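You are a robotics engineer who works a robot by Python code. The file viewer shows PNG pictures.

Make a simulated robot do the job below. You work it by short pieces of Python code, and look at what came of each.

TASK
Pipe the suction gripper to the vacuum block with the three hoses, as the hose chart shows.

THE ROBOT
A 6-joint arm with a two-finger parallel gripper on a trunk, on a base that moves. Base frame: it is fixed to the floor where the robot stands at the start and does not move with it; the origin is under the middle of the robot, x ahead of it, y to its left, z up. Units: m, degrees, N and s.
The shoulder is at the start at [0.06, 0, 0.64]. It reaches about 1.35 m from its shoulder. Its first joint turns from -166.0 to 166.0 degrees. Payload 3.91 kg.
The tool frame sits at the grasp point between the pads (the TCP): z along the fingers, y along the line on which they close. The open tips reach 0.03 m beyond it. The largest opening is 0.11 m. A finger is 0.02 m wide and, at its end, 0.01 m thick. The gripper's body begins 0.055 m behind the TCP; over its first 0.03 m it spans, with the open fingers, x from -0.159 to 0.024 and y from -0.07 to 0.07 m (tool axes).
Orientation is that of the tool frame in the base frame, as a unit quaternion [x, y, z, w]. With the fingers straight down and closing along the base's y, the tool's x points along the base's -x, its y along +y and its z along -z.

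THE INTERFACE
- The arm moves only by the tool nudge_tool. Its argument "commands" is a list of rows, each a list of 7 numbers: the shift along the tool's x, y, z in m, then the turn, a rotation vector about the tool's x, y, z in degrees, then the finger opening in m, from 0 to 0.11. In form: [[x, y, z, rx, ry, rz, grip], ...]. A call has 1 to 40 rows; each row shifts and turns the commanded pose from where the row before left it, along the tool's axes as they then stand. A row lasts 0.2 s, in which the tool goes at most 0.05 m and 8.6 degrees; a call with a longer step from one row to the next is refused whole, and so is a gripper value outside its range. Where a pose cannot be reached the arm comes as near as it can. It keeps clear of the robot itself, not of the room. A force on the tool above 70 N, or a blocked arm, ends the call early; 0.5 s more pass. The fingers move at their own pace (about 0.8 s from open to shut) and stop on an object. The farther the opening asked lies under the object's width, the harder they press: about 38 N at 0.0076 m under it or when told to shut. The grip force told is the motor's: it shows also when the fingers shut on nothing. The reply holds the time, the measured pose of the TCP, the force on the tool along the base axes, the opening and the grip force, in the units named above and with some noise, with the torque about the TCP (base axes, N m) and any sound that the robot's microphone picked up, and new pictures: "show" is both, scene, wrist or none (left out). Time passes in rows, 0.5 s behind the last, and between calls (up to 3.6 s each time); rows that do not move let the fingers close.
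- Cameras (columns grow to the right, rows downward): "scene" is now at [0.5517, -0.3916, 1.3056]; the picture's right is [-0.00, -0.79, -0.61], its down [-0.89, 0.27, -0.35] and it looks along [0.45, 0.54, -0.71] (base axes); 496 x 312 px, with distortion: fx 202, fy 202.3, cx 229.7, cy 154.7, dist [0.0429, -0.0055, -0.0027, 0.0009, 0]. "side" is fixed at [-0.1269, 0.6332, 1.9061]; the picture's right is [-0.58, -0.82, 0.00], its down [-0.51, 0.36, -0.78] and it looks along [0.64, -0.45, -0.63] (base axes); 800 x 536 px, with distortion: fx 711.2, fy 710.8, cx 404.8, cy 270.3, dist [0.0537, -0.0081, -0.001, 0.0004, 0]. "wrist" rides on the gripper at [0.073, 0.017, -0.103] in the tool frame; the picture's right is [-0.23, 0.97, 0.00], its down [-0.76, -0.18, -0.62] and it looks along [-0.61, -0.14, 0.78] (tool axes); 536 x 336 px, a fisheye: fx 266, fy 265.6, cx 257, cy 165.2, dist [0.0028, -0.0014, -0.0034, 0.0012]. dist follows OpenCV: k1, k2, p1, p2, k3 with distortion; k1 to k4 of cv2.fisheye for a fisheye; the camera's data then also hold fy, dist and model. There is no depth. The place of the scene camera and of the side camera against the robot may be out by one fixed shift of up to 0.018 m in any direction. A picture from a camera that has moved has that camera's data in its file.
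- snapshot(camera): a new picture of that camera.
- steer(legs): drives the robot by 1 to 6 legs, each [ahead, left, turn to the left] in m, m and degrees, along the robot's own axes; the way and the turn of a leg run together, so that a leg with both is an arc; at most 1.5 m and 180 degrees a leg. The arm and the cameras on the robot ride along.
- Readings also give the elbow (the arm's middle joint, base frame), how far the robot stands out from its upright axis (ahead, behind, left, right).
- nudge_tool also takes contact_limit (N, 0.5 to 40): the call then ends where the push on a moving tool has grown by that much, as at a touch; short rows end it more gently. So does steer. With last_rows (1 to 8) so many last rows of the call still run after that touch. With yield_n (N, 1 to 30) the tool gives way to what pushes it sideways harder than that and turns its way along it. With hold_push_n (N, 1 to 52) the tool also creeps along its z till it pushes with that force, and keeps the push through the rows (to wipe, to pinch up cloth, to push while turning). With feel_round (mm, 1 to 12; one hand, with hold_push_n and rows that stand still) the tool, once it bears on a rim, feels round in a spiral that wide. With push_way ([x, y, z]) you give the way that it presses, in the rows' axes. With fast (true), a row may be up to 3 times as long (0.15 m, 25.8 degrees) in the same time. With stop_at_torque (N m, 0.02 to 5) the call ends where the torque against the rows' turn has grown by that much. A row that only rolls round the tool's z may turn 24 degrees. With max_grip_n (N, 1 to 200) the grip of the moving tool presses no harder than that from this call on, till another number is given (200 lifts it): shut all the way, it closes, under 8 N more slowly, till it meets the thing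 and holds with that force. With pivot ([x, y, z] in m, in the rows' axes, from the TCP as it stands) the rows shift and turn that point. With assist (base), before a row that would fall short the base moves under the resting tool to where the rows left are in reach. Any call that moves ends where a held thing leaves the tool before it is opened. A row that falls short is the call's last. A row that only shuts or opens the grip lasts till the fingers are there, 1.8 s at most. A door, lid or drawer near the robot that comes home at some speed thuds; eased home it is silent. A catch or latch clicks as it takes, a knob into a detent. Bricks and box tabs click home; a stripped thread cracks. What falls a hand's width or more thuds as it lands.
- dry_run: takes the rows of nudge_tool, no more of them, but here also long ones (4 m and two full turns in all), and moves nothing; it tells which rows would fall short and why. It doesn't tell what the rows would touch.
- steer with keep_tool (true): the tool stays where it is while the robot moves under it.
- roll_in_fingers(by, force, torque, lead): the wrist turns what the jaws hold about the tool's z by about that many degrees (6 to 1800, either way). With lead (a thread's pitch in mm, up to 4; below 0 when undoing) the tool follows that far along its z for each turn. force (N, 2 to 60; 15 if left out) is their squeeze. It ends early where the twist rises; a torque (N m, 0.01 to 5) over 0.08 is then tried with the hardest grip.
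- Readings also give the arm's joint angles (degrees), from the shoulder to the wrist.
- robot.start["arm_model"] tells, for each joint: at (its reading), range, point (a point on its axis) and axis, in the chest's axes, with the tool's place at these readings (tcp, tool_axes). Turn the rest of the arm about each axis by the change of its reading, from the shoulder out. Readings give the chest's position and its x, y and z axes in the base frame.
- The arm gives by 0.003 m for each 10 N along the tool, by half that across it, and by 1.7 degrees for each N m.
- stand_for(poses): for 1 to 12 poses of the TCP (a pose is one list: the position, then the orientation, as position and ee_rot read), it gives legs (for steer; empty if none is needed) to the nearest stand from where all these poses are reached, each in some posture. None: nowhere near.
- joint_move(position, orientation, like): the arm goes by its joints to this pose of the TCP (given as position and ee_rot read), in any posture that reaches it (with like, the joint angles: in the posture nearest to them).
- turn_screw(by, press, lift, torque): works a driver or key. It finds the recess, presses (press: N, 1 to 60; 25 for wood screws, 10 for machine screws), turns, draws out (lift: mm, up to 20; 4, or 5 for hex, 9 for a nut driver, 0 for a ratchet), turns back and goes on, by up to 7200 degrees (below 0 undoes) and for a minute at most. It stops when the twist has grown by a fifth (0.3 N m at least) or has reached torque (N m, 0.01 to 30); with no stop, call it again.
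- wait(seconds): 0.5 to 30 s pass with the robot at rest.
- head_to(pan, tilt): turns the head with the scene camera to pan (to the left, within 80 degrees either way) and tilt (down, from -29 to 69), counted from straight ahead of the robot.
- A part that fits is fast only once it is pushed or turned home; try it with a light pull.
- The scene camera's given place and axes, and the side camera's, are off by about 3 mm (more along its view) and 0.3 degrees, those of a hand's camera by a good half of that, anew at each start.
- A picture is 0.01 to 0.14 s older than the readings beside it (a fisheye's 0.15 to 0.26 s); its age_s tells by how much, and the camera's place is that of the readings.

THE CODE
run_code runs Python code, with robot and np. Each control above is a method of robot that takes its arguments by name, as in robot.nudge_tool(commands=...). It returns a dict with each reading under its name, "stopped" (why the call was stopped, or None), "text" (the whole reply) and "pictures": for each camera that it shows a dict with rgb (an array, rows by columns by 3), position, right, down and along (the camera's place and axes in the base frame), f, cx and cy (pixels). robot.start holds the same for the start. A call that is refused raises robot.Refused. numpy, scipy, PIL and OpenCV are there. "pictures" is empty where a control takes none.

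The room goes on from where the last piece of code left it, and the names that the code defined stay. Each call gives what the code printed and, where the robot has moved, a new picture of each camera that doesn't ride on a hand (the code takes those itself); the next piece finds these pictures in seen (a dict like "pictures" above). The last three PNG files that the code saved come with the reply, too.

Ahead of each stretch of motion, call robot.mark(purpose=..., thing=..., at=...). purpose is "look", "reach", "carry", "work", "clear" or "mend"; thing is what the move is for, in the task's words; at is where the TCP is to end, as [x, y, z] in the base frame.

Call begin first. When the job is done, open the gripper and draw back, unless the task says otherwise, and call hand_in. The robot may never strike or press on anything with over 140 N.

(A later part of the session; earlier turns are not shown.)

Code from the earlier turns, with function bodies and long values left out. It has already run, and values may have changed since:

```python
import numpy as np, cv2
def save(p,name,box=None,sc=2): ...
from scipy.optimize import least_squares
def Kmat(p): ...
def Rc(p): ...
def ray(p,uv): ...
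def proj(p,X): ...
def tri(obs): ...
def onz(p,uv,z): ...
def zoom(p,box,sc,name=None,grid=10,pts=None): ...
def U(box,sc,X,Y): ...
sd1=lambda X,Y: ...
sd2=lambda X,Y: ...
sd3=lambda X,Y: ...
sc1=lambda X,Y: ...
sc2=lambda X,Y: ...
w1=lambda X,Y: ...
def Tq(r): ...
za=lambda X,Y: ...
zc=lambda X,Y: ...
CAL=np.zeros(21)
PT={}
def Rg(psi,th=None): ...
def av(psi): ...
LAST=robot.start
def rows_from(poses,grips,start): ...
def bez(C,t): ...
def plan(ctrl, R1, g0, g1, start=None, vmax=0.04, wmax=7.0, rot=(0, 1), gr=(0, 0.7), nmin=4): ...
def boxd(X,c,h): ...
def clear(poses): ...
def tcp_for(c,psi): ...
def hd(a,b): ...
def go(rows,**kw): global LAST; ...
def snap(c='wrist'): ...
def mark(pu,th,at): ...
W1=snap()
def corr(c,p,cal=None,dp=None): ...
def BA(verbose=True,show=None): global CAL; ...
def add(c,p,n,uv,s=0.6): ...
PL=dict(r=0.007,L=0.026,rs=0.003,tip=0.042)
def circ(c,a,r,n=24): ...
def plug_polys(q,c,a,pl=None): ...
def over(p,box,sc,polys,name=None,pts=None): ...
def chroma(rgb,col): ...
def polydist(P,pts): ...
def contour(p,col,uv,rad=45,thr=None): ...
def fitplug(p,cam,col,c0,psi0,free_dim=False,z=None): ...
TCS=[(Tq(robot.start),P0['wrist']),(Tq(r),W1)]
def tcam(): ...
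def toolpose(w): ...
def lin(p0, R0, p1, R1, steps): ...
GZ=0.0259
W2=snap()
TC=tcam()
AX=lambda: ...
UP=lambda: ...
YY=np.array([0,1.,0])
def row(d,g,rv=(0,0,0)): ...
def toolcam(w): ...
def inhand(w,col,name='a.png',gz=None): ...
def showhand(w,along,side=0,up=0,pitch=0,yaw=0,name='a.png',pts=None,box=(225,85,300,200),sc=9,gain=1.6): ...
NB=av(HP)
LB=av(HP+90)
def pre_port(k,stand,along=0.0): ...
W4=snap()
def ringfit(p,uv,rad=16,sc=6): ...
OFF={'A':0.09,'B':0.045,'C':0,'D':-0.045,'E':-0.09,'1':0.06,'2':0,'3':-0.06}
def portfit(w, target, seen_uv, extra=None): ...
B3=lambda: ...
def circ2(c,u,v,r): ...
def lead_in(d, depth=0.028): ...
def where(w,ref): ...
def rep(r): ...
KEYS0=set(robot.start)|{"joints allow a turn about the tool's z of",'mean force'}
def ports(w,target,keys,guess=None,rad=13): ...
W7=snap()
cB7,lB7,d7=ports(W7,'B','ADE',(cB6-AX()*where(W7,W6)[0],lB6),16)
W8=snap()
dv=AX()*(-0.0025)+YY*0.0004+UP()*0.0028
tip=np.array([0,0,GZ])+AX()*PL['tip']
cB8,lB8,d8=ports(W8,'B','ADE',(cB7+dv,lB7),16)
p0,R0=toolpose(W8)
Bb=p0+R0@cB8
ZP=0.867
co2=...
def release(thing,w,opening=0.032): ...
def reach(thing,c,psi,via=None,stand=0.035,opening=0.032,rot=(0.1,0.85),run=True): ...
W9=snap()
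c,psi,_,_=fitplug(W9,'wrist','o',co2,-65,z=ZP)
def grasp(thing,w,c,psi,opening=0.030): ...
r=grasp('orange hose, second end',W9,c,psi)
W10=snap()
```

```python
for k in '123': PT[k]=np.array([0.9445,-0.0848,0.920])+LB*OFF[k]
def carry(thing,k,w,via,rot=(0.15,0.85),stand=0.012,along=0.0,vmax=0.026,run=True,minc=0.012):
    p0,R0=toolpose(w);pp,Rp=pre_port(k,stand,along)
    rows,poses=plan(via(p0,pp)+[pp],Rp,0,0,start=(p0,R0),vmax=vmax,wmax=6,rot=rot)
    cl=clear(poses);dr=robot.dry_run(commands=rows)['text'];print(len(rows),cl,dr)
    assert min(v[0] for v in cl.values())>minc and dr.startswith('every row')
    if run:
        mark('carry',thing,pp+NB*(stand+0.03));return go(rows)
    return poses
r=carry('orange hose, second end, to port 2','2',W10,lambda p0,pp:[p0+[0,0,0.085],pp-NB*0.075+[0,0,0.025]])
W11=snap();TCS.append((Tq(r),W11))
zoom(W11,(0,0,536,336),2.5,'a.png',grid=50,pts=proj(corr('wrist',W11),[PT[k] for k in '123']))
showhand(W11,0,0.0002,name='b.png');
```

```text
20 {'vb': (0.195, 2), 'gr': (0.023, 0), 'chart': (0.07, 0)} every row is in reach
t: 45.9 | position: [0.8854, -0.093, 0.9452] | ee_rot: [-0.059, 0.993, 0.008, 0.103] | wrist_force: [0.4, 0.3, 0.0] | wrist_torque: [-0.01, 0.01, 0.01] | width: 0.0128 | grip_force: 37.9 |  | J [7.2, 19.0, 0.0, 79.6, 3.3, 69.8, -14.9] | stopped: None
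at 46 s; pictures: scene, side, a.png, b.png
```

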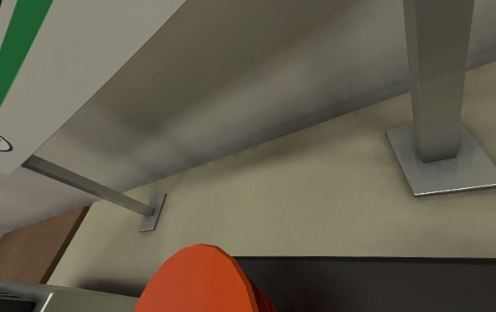

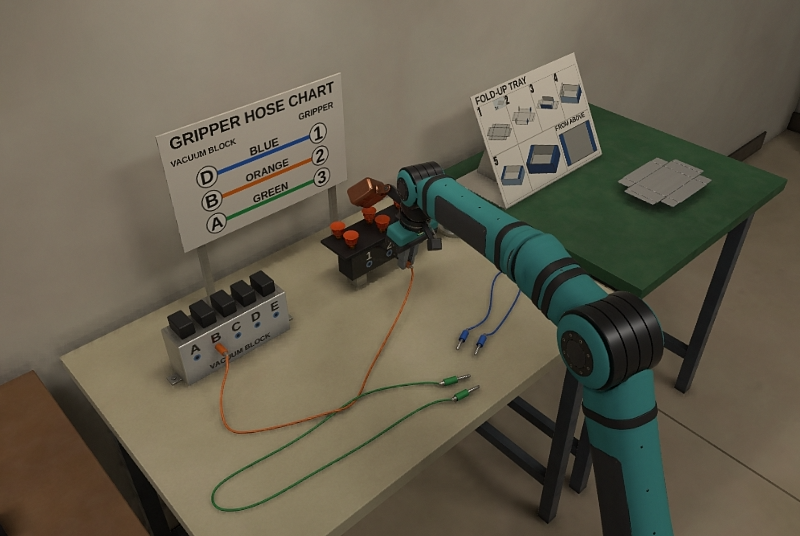

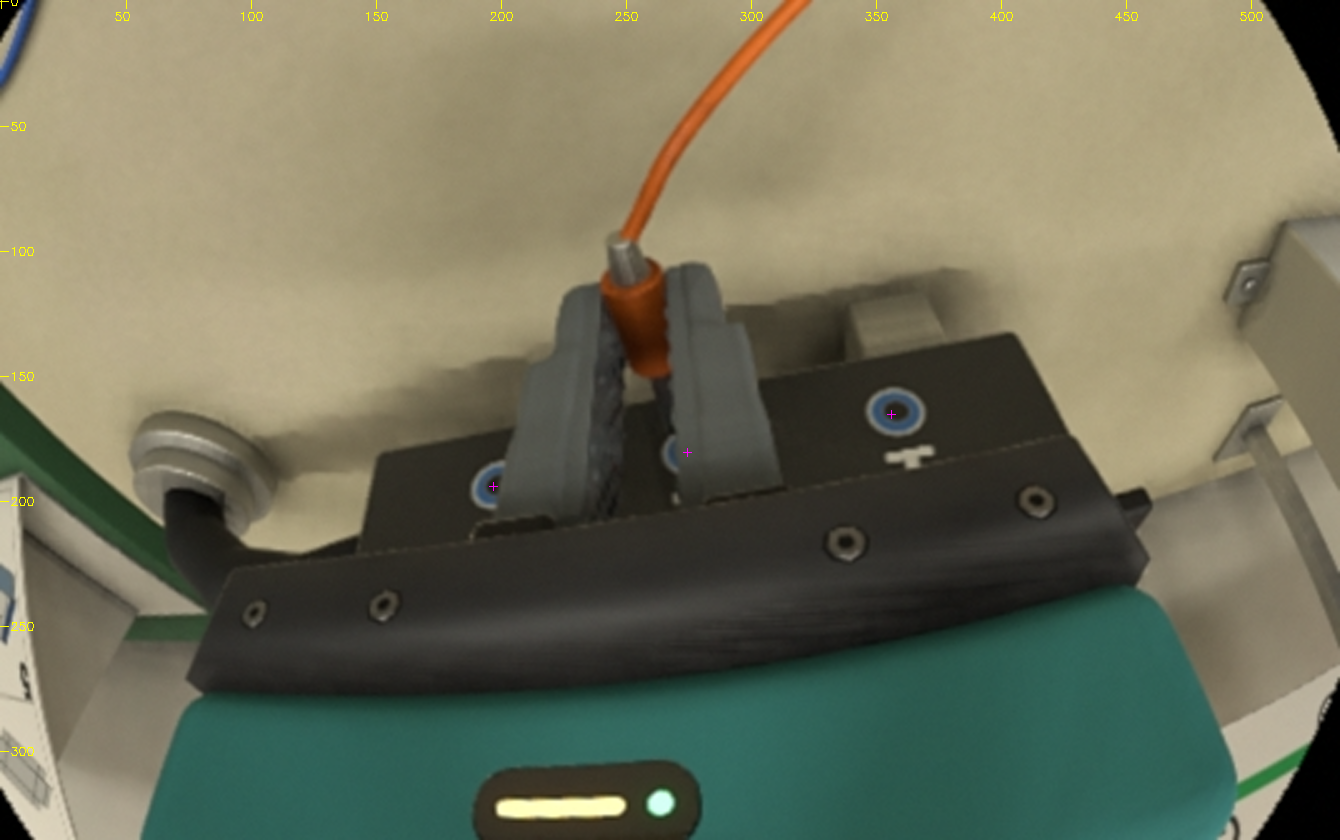

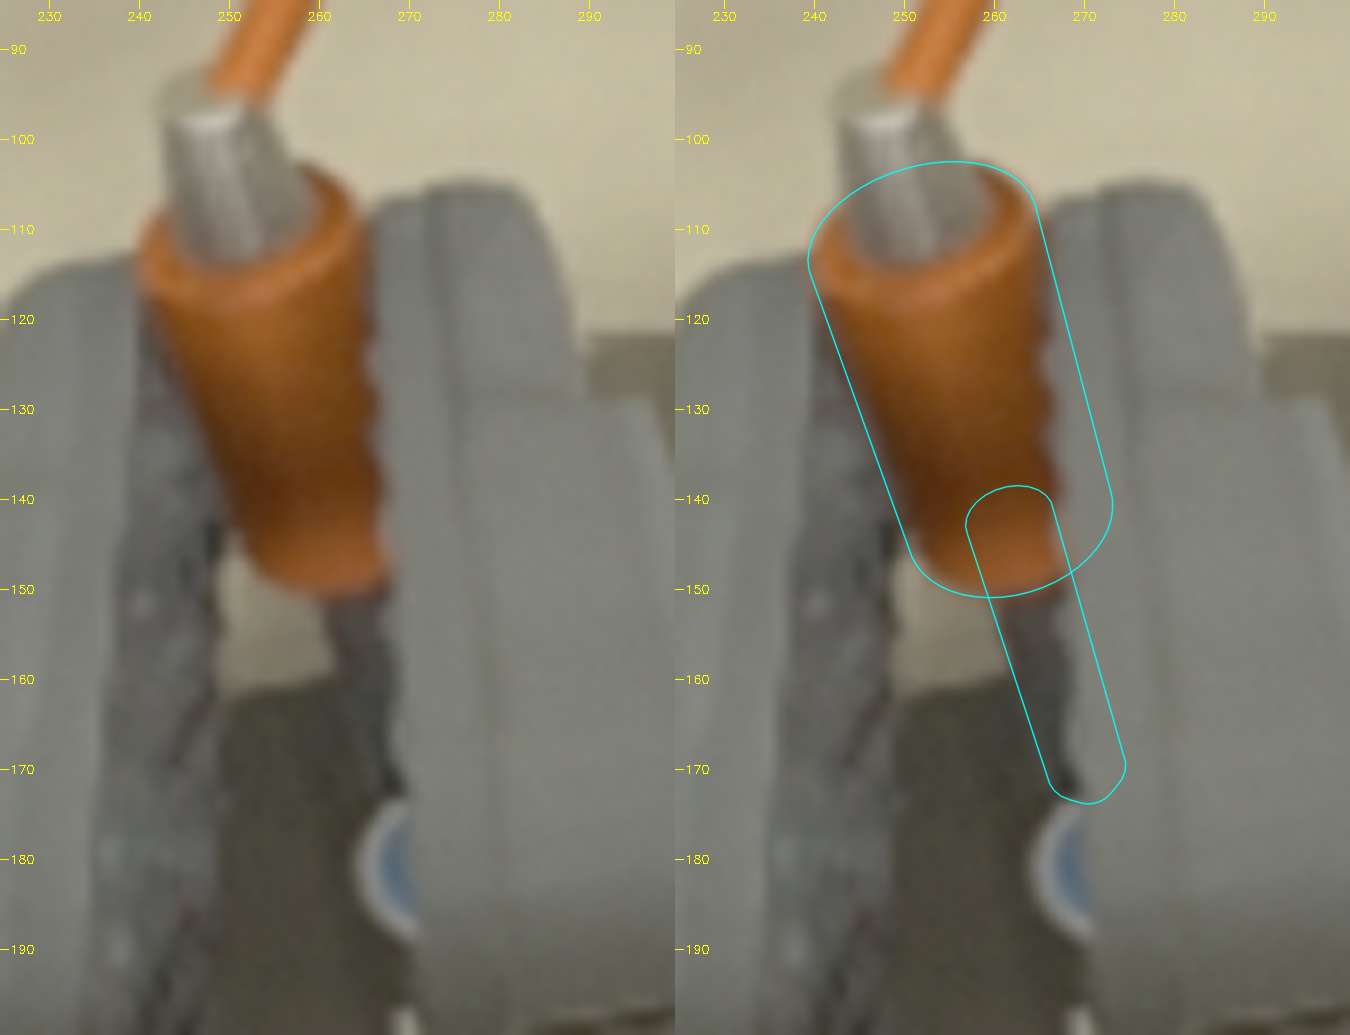

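```python
from scipy.ndimage import map_coordinates, gaussian_filter
MASK=np.zeros((336,536),np.uint8)
for P in [[(223,118),(232,113),(249,113),(248,209),(198,213),(210,146),(222,141)],[(266,107),(284,104),(289,128),(297,129),(312,196),(271,204),(269,175)],
          [(240,100),(266,100),(275,175),(265,175),(250,148)],[(0,336),(93,228),(189,217),(189,209),(221,206),(282,197),(316,194),(430,174),(536,336)]]:
    cv2.fillPoly(MASK,[np.array(P,np.int32)],1)
MASK=cv2.dilate(MASK,np.ones((5,5),np.uint8))
def edgefit(w,target,keys,c0=None,l0=None,kind='white',rfix=None,name='a.png',skip=None):
    q=toolcam(w);p,R=toolpose(w)
    c0=R.T@(PT[target]-p) if c0 is None else c0;l0=R.T@LB;n0=R.T@NB;u0=R.T@np.array([0,0,1.])
    f=w['rgb'].astype(float)
    img=f[...,0]+f[...,1]*0.5 if kind=='white' else -(f[...,0]+f[...,1]*0.5)
    def mk(x):
        l=l0-n0*x[3]+u0*x[4];l/=np.linalg.norm(l);u=u0-l*(l@u0);return c0+x[:3],l,u/np.linalg.norm(u)
    x=np.r_[np.zeros(5),rfix or (0.0082 if kind=='white' else 0.007)]
    for it,span in enumerate([0.0022,0.0014,0.001,0.001]):
        c,l,u=mk(x);E=[]
        for k in keys:
            cc=c+l*(OFF[k]-OFF[target])
            for t in np.linspace(0,2*np.pi,48,endpoint=False):
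                rr=np.linspace(x[5]-span,x[5]+span,41);uv=proj(q,cc+np.outer(rr,np.cos(t)*l+np.sin(t)*u))
                if MASK[np.clip(np.round(uv[[10,20,30],1]).astype(int),0,335),np.clip(np.round(uv[[10,20,30],0]).astype(int),0,535)].any(): continue
                v=map_coordinates(img,[uv[:,1],uv[:,0]],order=3);g=-np.gradient(v);j=g.argmax()
                if 0<j<40 and g[j]>0: E.append((k,uv[j]))
        rays=ray(q,[e[1] for e in E]);off=np.array([OFF[e[0]]-OFF[target] for e in E])
        def res(x):
            c,l,u=mk(x);n=np.cross(l,u)
            X=q['position']+rays*(((c-q['position'])@n)/(rays@n))[:,None]
            e=np.linalg.norm(X-(c+np.outer(off,l)),axis=1)-x[5]
            return np.r_[e/0.0003,x[3]/0.004,x[4]/0.003,x[:3]/0.005,0 if rfix is None else (x[5]-rfix)/0.0001]
        s=least_squares(res,x,x_scale=0.001,loss='soft_l1');x=s.x
    c,l,u=mk(x);C=np.linalg.inv(s.jac.T@s.jac)[:3,:3];d=B3()@(c-tip)
    print('n',{k:sum(e[0]==k for e in E) for k in keys},'rms mm',round(float(np.std(s.fun[:-6])*0.3),3),'r',round(x[5],5),'yaw,roll',np.degrees(x[3:5]),'sd',np.sqrt(np.diag(B3()@C@B3().T)),'base',p+R@c)
    print('port - tip (along, left, up)',d,'row dir',B3()@l)
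    if name:
        uv=np.array([e[1] for e in E]);box=(max(0,int(uv[:,0].min())-12),max(0,int(uv[:,1].min())-12),min(536,int(uv[:,0].max())+12),int(uv[:,1].max())+12)
        over(w,box,max(3,1400//(box[2]-box[0])),[proj(q,circ2(c+l*(OFF[k]-OFF[target]),l,u,rr)) for k in keys for rr in (0.0035,x[5])],name)
    return c,l,d
tip=np.array([0,0.0002,GZ])+AX()*PL['tip']
print('check on B:');edgefit(W4,'B','ADE',kind='blue',name=None);ports(W4,'B','ADE',{'A':(338.5,174),'D':(166,204),'E':(123,210.5)})
c2_,l2_,d=edgefit(W11,'2','123')
```

```text
check on B:
n {'A': 48, 'D': 48, 'E': 48} rms mm 0.134 r 0.00695 yaw,roll [ 0.0211 -0.0907] sd [0.0002 0.0001 0.0001] base [0.8894 0.3569 0.92  ]
port - tip (along, left, up) [0.014  0.0021 0.0029] row dir [-0.0024  1.     -0.0056]
res px [ 0.01  0.01 -0.02 -0.    0.02 -0.  ] yaw,roll [ 0.0627 -0.0782] sd [0.0005 0.0002 0.0003] base [0.8893 0.3569 0.92  ]
port - tip (along, left, up) [0.0139 0.0021 0.003 ]
n {'1': 48, '2': 8, '3': 24} rms mm 0.127 r 0.00875 yaw,roll [-0.0262  0.0178] sd [0.0002 0.0001 0.0001] base [ 0.9441 -0.0834  0.9195]
port - tip (along, left, up) [ 0.0102  0.0022 -0.0001] row dir [-0.0043  1.     -0.0061]
at 46 s; pictures: a.png
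```

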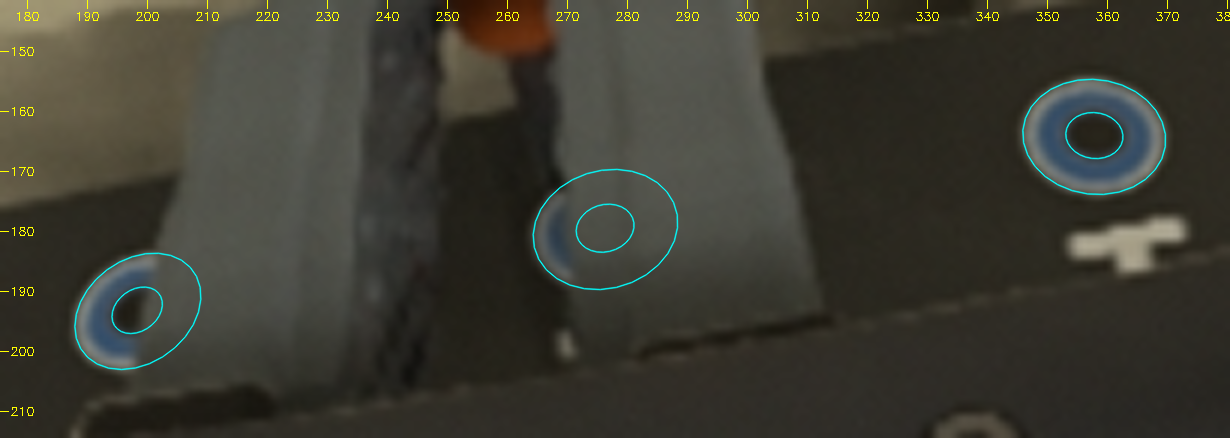

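```python
def insert(thing,w,d):
    lat=YY*d[1]+UP()*d[2];a=d[0]-0.003;n=max(3,int(np.ceil(a/0.004)))
    wt=np.arange(n,0,-1.)-0.8;wt/=wt.sum()
    rows=[row(AX()*a/n+lat*wt[i],0) for i in range(n)]
    rows+=[row(AX()*0.0015,0)]*4+[row(AX()*0.0025,0)]*6+[row(AX()*0.0012,0)]*19
    mark('work',thing,toolpose(w)[0]+NB*(d[0]+0.03))
    r=go(rows,contact_limit=26);rep(r);return r
def pull():
    f=-(NB@np.array(LAST['wrist_force']));s=(max(f,0)+6.5)*0.00026
    r=go([row(-AX()*s/3,0)]*3+[row((0,0,0),0)]*2);rep(r);return r
r=insert('orange hose, second end, into port 2',W11,d)
W12=snap();mv=where(W12,W11);print('moved',mv)
c12,l12,d12=edgefit(W12,'2','13',c0=c2_-B3().T@mv)
showhand(W12,0,0.0002,name='b.png');
```

```text
t: 52.3 | position: [0.9242, -0.0858, 0.9454] | ee_rot: [-0.061, 0.994, 0.005, 0.095] | wrist_force: [-6.1, -2.8, 1.8] | wrist_torque: [-0.02, 0.16, -0.07] | width: 0.0128 | grip_force: 38.1 |  | J [6.3, 23.3, 0.0, 73.2, 2.5, 72.6, -13.7] | stopped: stopped in row 30: the force on the tool changed by as much as was asked; the commanded pose now lies on the row's line, as far along as the tool got
  >> heard: snap
stopped in row 30: the force on the tool changed by as much as was asked; the commanded pose now lies on the row's line, as far along as the tool got
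  force along/left/up [-6.4 -2.   1.8] ['heard', 'stopped in row 30'] {}
moved [0.0376 0.0029 0.0002]
n {'1': 48, '3': 48} rms mm 0.148 r 0.00878 yaw,roll [-0.0728 -0.1924] sd [0.0001 0.0001 0.0001] base [ 0.9417 -0.0831  0.9197]
port - tip (along, left, up) [-0.0297 -0.     -0.0006] row dir [-0.0017  1.     -0.0013]
at 52 s; pictures: scene, side, a.png, b.png
```

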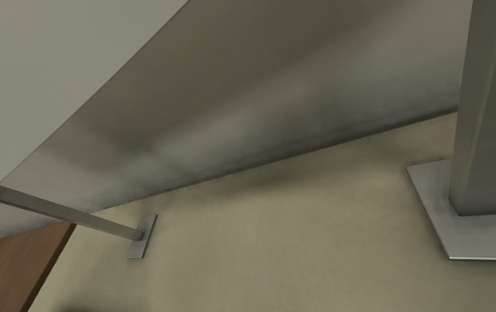

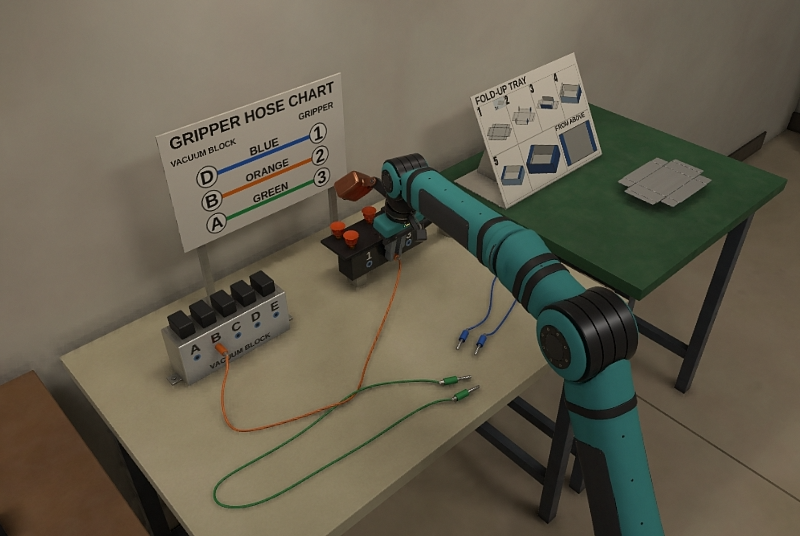

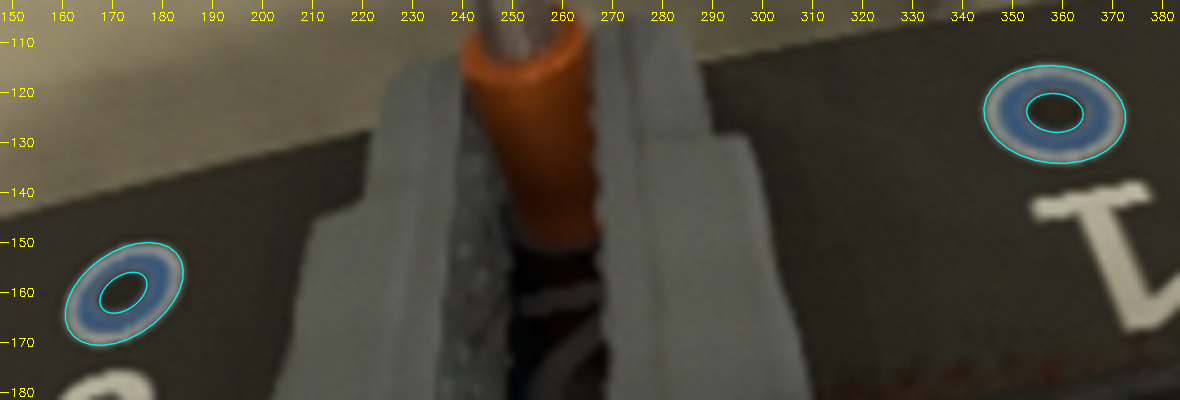

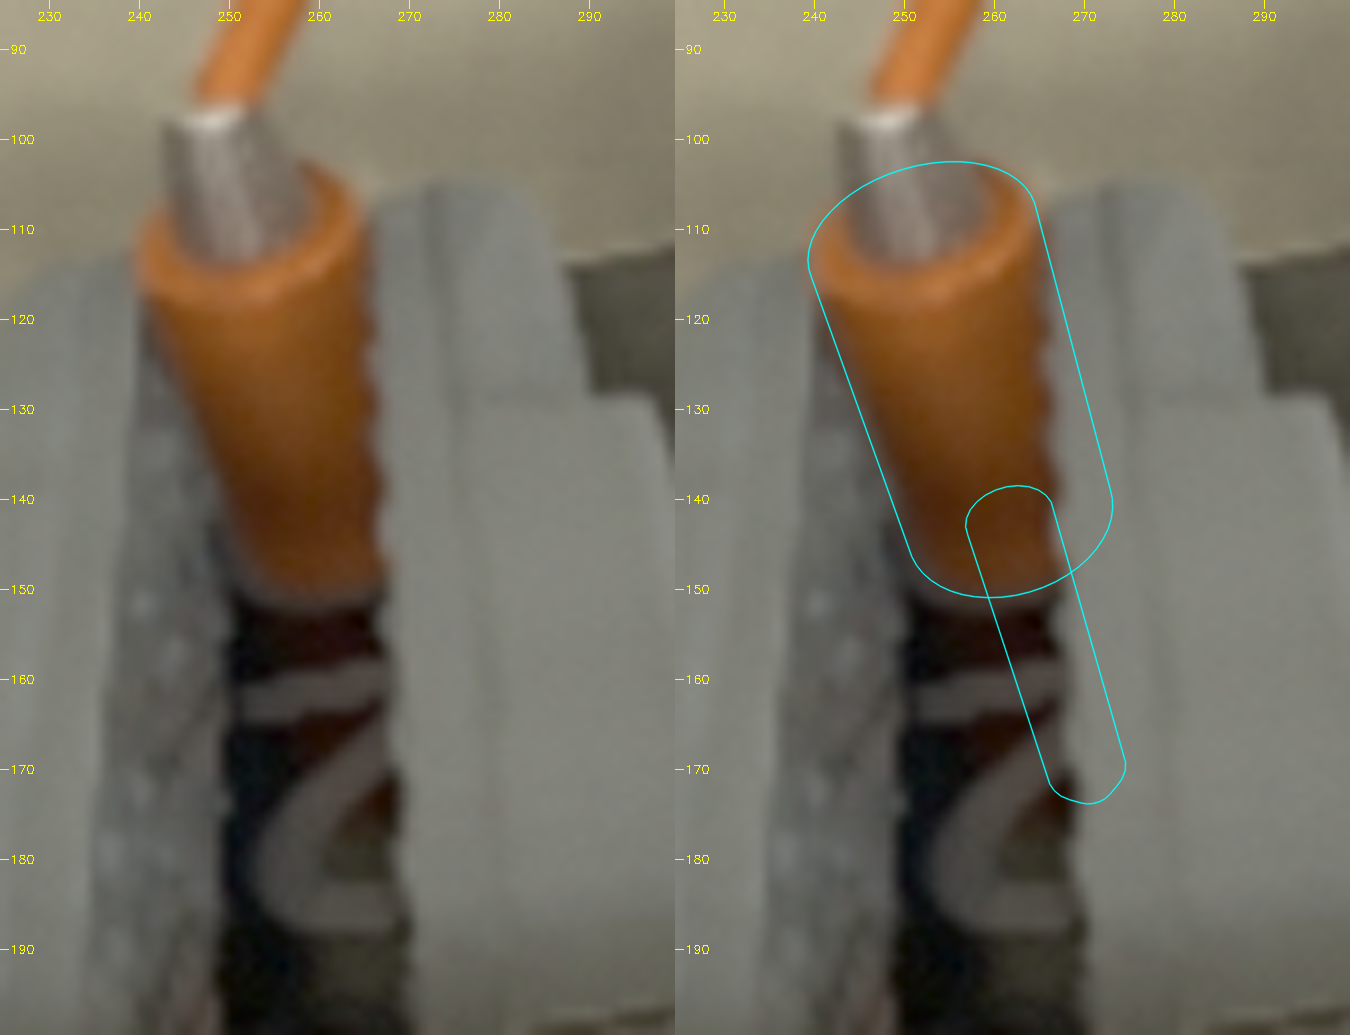

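```python
def pullcheck(target,keys,c,kind):
    r=pull();w=snap();c2,l2,d2=edgefit(w,target,keys,c0=c,kind=kind,name=None)
    f=NB@np.array(r['mean force']);ok=f>4 and d2[0]<-0.0288-ALONG*0 and abs((B3()@(c2-c))[0])<0.0008
    print('pull',round(f,1),'holds' if ok else 'CHECK');return w,ok
ALONG=0
W13,ok=pullcheck('2','13',c12,'white')
assert ok
for k in '123': PT[k]=np.array([0.9430,-0.0833,0.9197])+LB*OFF[k]
cb1=fitplug(W9,'wrist','b',PT['b1'],121,z=ZP);print(cb1[:2])
r=release('orange hose, second end',W13)
r=reach('blue hose, first end',cb1[0],121,rot=(0.05,0.9))
W14=snap();TCS.append((Tq(r),W14))
c,psi,_,_=fitplug(W14,'wrist','b',cb1[0],121,z=ZP);print(c,psi)
over(W14,(130,20,400,220),5,plug_polys(corr('wrist',W14),c,av(psi)),'a.png')
```

```text
t: 53.4 | position: [0.9239, -0.0842, 0.9444] | ee_rot: [-0.059, 0.993, 0.006, 0.106] | wrist_force: [9.5, -2.1, -2.0] | mean force: [8.81, -2.78, -1.19] | wrist_torque: [-0.04, -0.17, -0.1] | width: 0.0128 | grip_force: 37.9 |  | J [6.3, 22.6, 0.0, 74.3, 2.9, 70.9, -13.7] | stopped: None
  force along/left/up [ 8.4 -3.8 -1.2] [] {}
n {'1': 48, '3': 48} rms mm 0.125 r 0.00876 yaw,roll [-0.0756 -0.2953] sd [0.0001 0.0001 0.0001] base [ 0.9433 -0.0833  0.9191]
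port - tip (along, left, up) [-0.0296 -0.0001 -0.0004] row dir [-0.0047  1.     -0.002 ]
pull 8.4 holds
(array([ 0.6734, -0.0873,  0.867 ]), np.float64(118.42880985112902))
t: 56.4 | position: [0.9117, -0.0866, 0.9748] | ee_rot: [-0.061, 0.993, 0.007, 0.104] | wrist_force: [-0.1, 0.5, 1.0] | wrist_torque: [0.0, 0.02, 0.02] | width: 0.0312 | grip_force: 0.1 |  | J [6.5, 21.5, 0.0, 72.8, 2.8, 74.0, -14.1] | stopped: None
22 {'vb': (0.182, 0), 'gr': (0.053, 3), 'chart': (0.05, 0)} every row is in reach
t: 61.2 | position: [0.6757, -0.0934, 0.9263] | ee_rot: [0.865, -0.491, -0.089, -0.053] | wrist_force: [-0.5, -0.1, -0.6] | wrist_torque: [0.0, 0.01, -0.01] | width: 0.0312 | grip_force: 0.0 |  | J [11.6, 5.8, 0.0, 99.0, 8.9, 83.1, -134.3] | stopped: None
[ 0.6738 -0.0855  0.867 ] 121.35805357946109
at 61 s; pictures: scene, side, a.png
```

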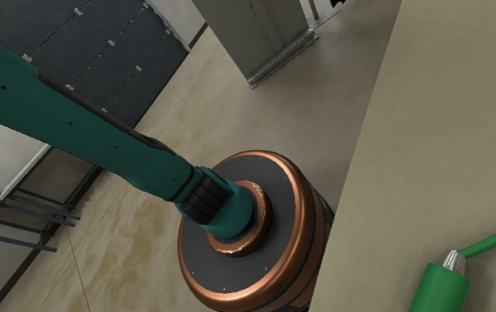

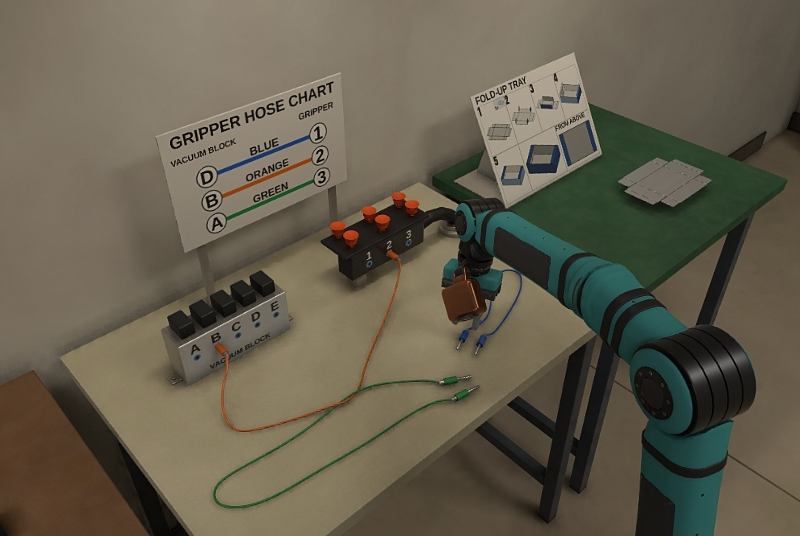

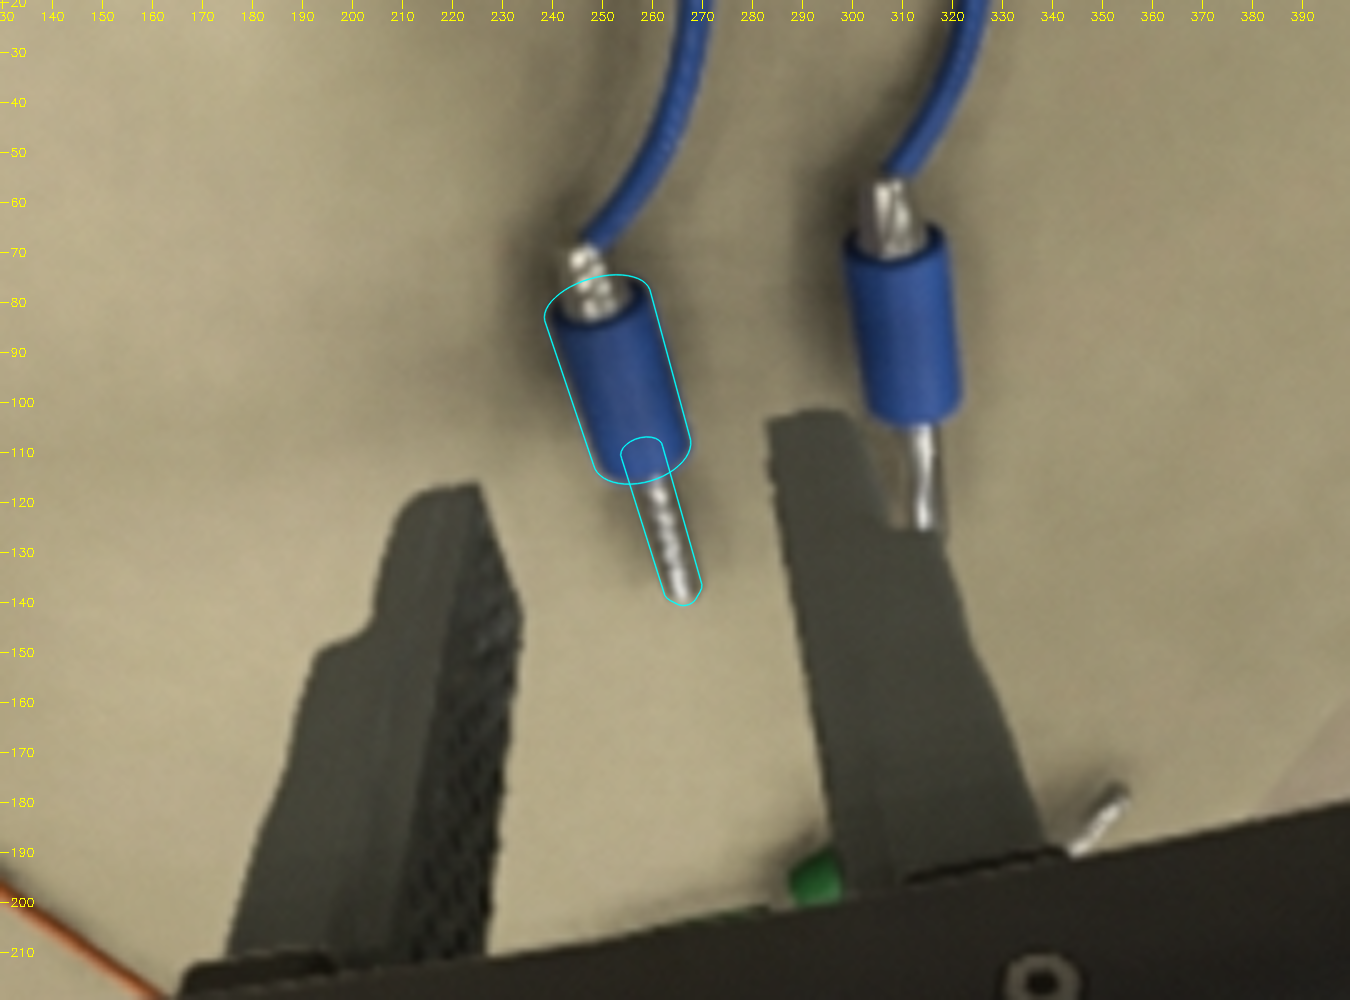

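```python
cb2=fitplug(W14,'wrist','b',PT['b2']+[0,0.004,0],121,z=ZP);print(cb2[:2])
r=grasp('blue hose, first end',W14,c,psi)
W15=snap();print(toolpose(W15)[0])
showhand(W15,0.0,0.0002,name='b.png');
```

```text
(array([ 0.6402, -0.1048,  0.867 ]), np.float64(122.73851827144844))
t: 66.7 | position: [0.6753, -0.092, 0.8917] | ee_rot: [0.867, -0.487, -0.092, -0.052] | wrist_force: [-0.1, 0.1, 0.0] | mean force: [-0.07, 0.07, 0.05] | wrist_torque: [0.02, -0.01, 0.0] | width: 0.0126 | grip_force: 38.0 |  | J [11.4, 6.4, 0.0, 101.9, 9.0, 79.8, -135.1] | stopped: None
['a touch in row 20; it went on from row 22'] 25 target [ 0.6769 -0.0905  0.8923]
[ 0.6747 -0.0914  0.8927]
at 67 s; pictures: scene, side, b.png
```

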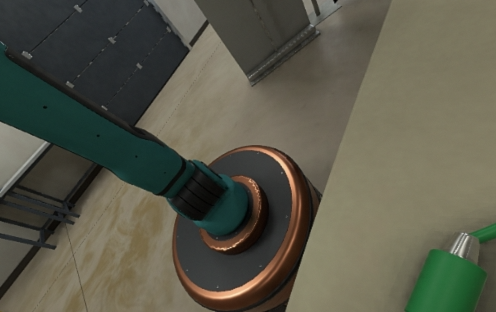

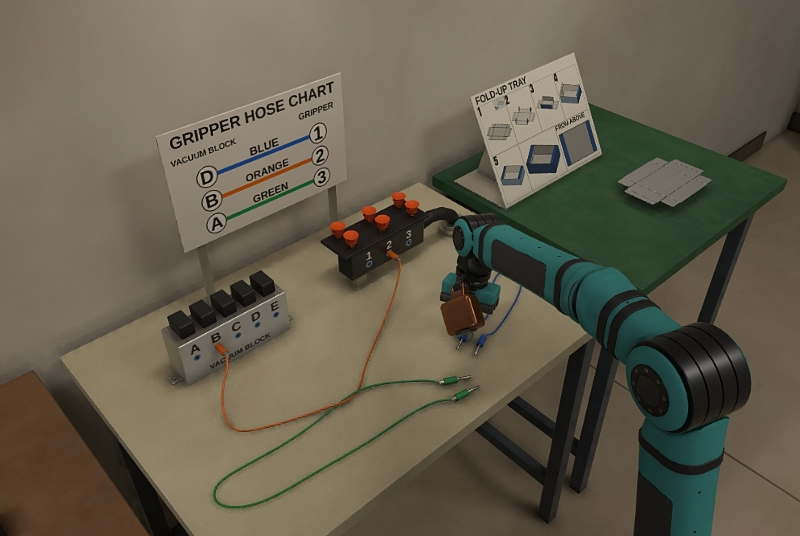

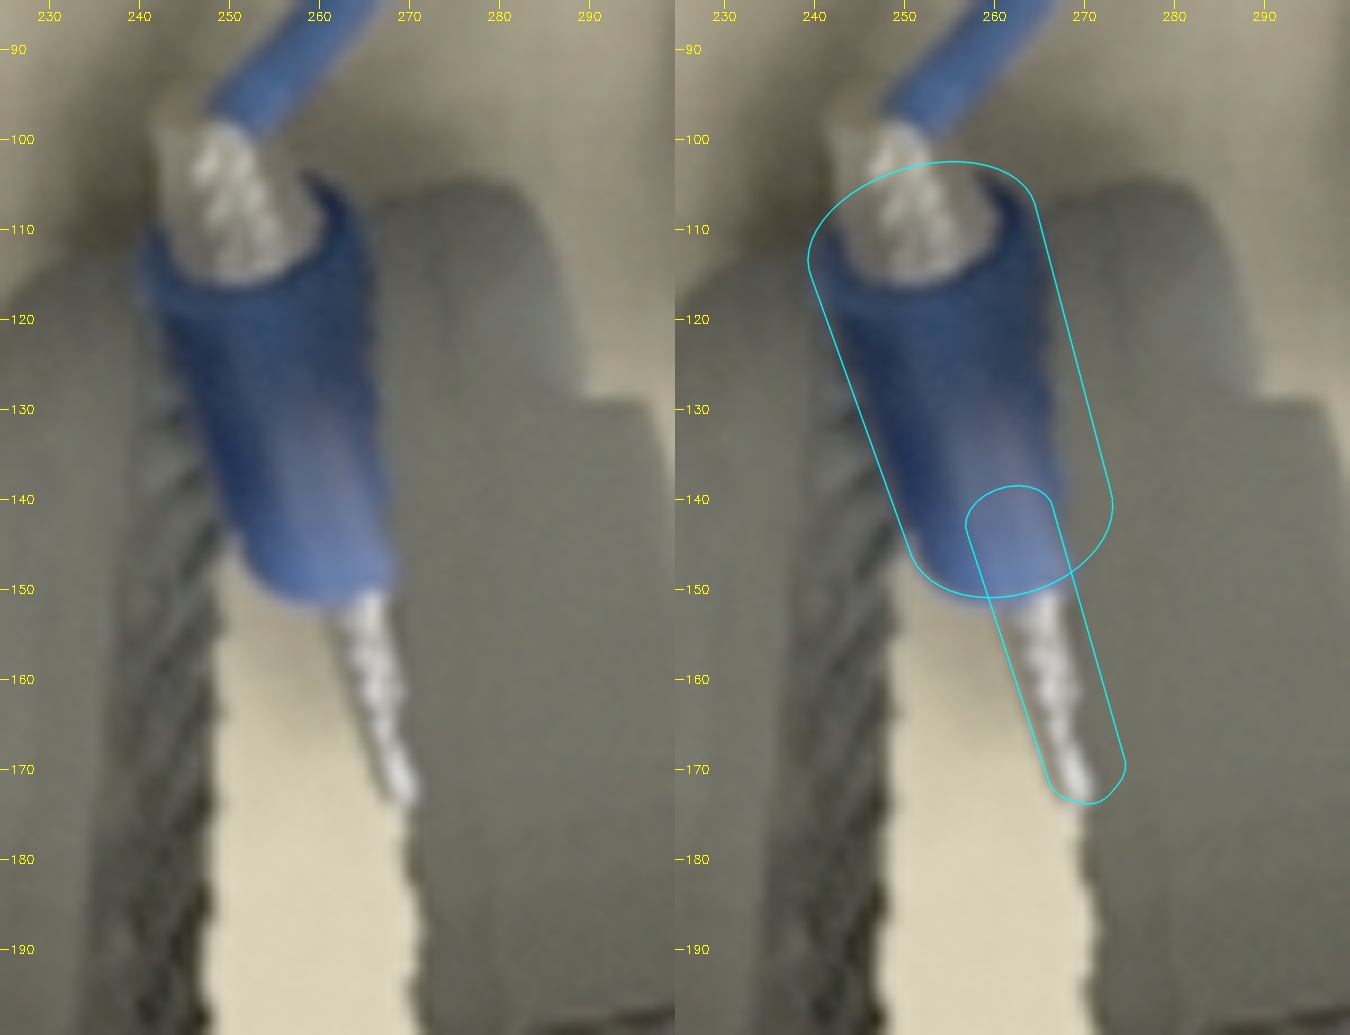

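```python
def carry(thing,k,w,via,rot=(0.15,0.85),stand=0.012,along=0.0,vmax=0.026,run=True,minc=0.012,left=0.002):
    p0,R0=toolpose(w);pp,Rp=pre_port(k,stand,along);pp=pp+LB*left
    rows,poses=plan(via(p0,pp)+[pp],Rp,0,0,start=(p0,R0),vmax=vmax,wmax=6.5,rot=rot)
    cl=clear(poses);dr=robot.dry_run(commands=rows)['text'];print(len(rows),cl,dr)
    assert min(v[0] for v in cl.values())>minc and dr.startswith('every row')
    if run:
        mark('carry',thing,pp+NB*(stand+0.03));return go(rows)
    return poses
ALONG=0.0012;tip=np.array([0,0.0002,GZ])+AX()*(PL['tip']+ALONG)
r=carry('blue hose, first end, to port 1','1',W15,lambda p0,pp:[p0+[0,0.01,0.11],pp-NB*0.09+[0,0,0.035]],rot=(0.08,0.88),along=ALONG,left=0.003)
W16=snap();TCS.append((Tq(r),W16))
zoom(W16,(0,0,536,336),2.5,'c.png',grid=50,pts=proj(corr('wrist',W16),[PT[k] for k in '123']))
showhand(W16,ALONG,0.0002,name='b.png')
c16,l16,d=edgefit(W16,'1','13',rfix=0.00876)
```

```text
25 {'vb': (0.15, 0), 'gr': (0.023, 0), 'chart': (0.072, 0)} every row is in reach
t: 72.2 | position: [0.876, -0.0274, 0.943] | ee_rot: [-0.062, 0.993, 0.009, 0.103] | wrist_force: [0.3, -0.1, 0.0] | wrist_torque: [-0.03, -0.02, -0.01] | width: 0.0127 | grip_force: 38.1 |  | J [2.5, 17.5, 0.0, 81.8, 2.5, 68.8, -10.4] | stopped: None
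n {'1': 19, '3': 48} rms mm 0.163 r 0.00889 yaw,roll [-0.0013 -0.1169] sd [0.0005 0.0002 0.0004] base [ 0.9351 -0.0232  0.9197]
port - tip (along, left, up) [ 0.0096 -0.0041  0.001 ] row dir [ 0.0029  1.     -0.0084]
at 72 s; pictures: scene, side, c.png, b.png, a.png
```

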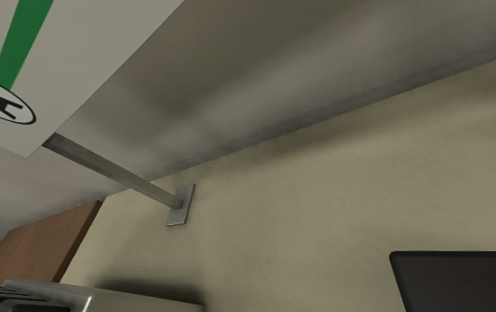

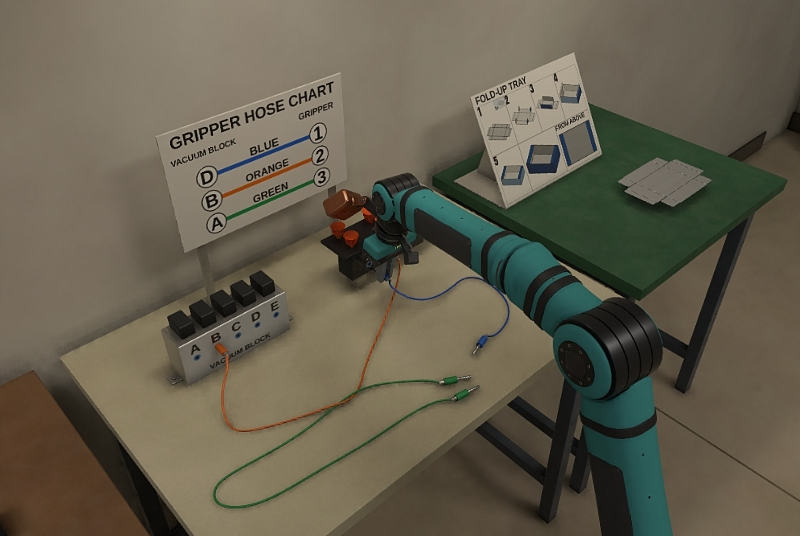

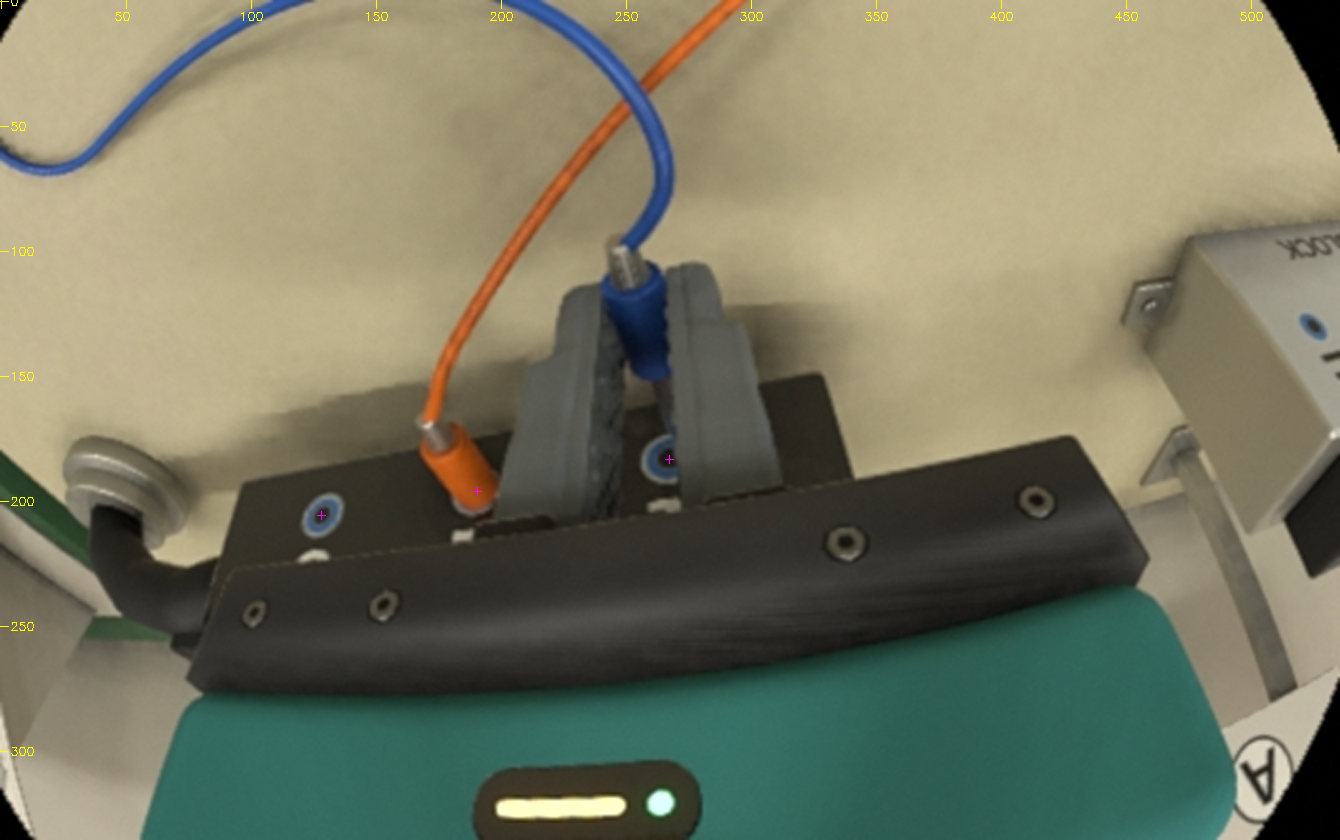

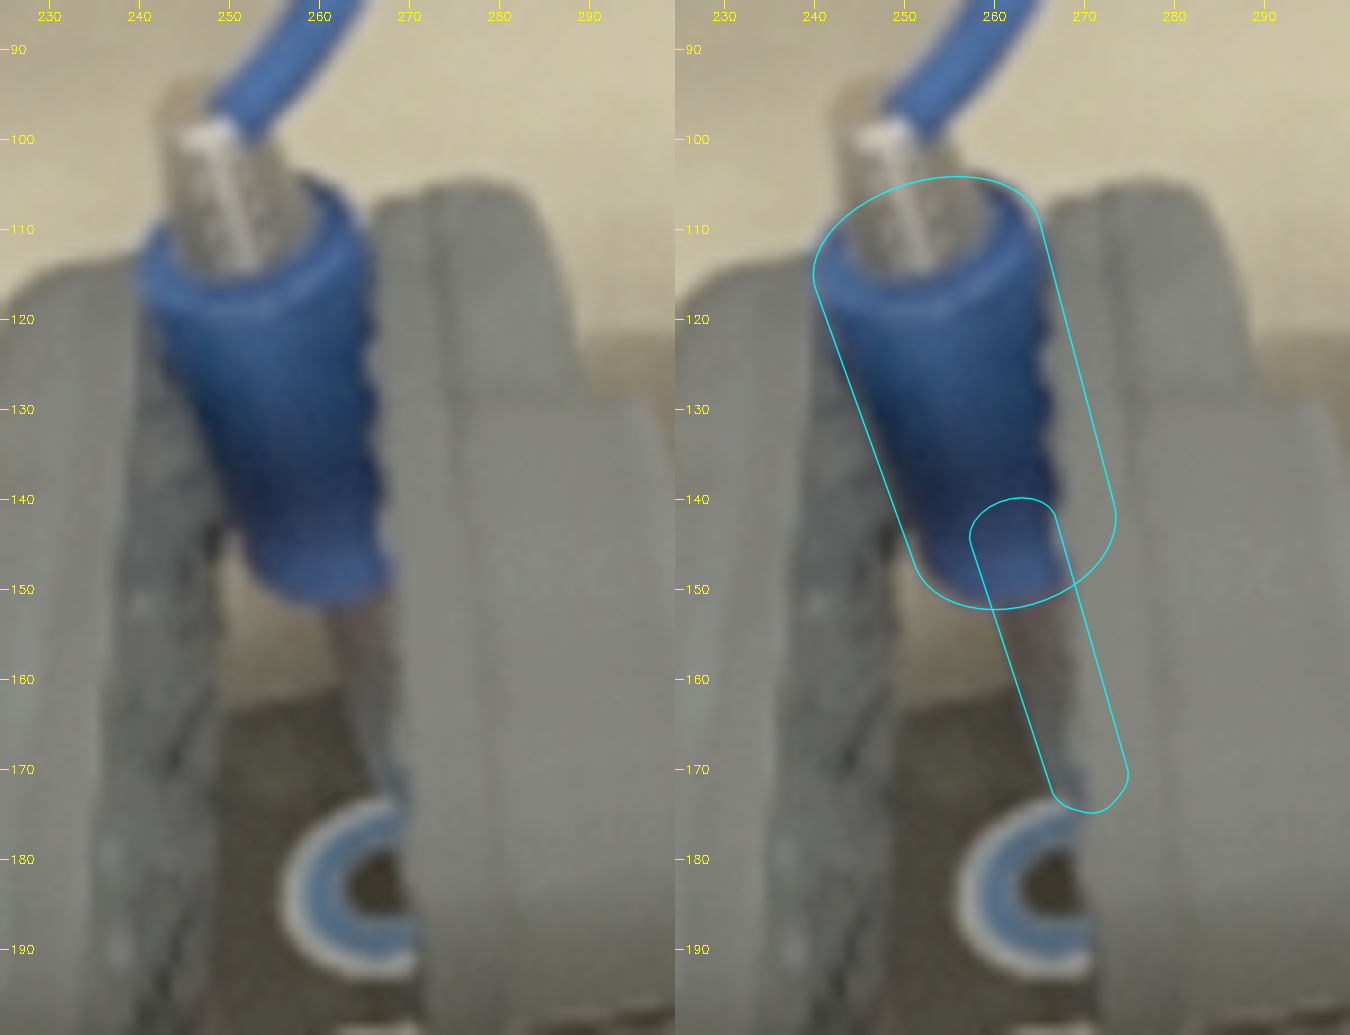

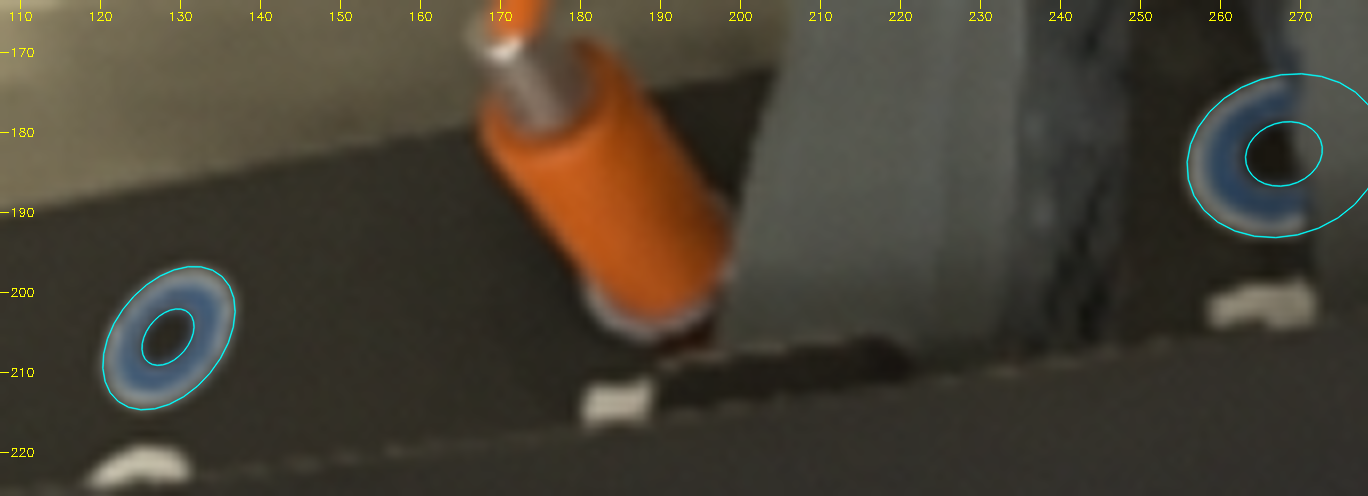

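```python
r=insert('blue hose, first end, into port 1',W16,d+[0,0,0.0002])
W17=snap();mv=where(W17,W16);print('moved',mv)
zoom(W17,(0,0,536,336),2.5,'c.png',grid=50)
showhand(W17,ALONG,0.0002,name='b.png')
c17,l17,d17=edgefit(W17,'1','3',c0=c16-B3().T@mv,rfix=0.00876,name=None)
```

```text
t: 79.0 | position: [0.9162, -0.026, 0.9457] | ee_rot: [-0.064, 0.993, 0.007, 0.094] | wrist_force: [-7.2, 1.2, 0.4] | wrist_torque: [0.03, 0.14, 0.03] | width: 0.0126 | grip_force: 38.3 |  | J [2.3, 22.0, 0.0, 75.0, 2.2, 71.9, -10.1] | stopped: stopped in row 31: the force on the tool changed by as much as was asked; the commanded pose now lies on the row's line, as far along as the tool got
  >> heard: snap
stopped in row 31: the force on the tool changed by as much as was asked; the commanded pose now lies on the row's line, as far along as the tool got
  force along/left/up [-7.   2.1  0.4] ['heard', 'stopped in row 31'] {}
moved [ 0.0404 -0.0057  0.0004]
n {'3': 48} rms mm 0.158 r 0.00877 yaw,roll [-0.2849 -0.0036] sd [0.0017 0.0016 0.0013] base [ 0.9342 -0.0224  0.9218]
port - tip (along, left, up) [-0.0317  0.0025  0.0022] row dir [ 0.0104  0.9999 -0.0044]
at 79 s; pictures: scene, side, c.png, b.png
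```

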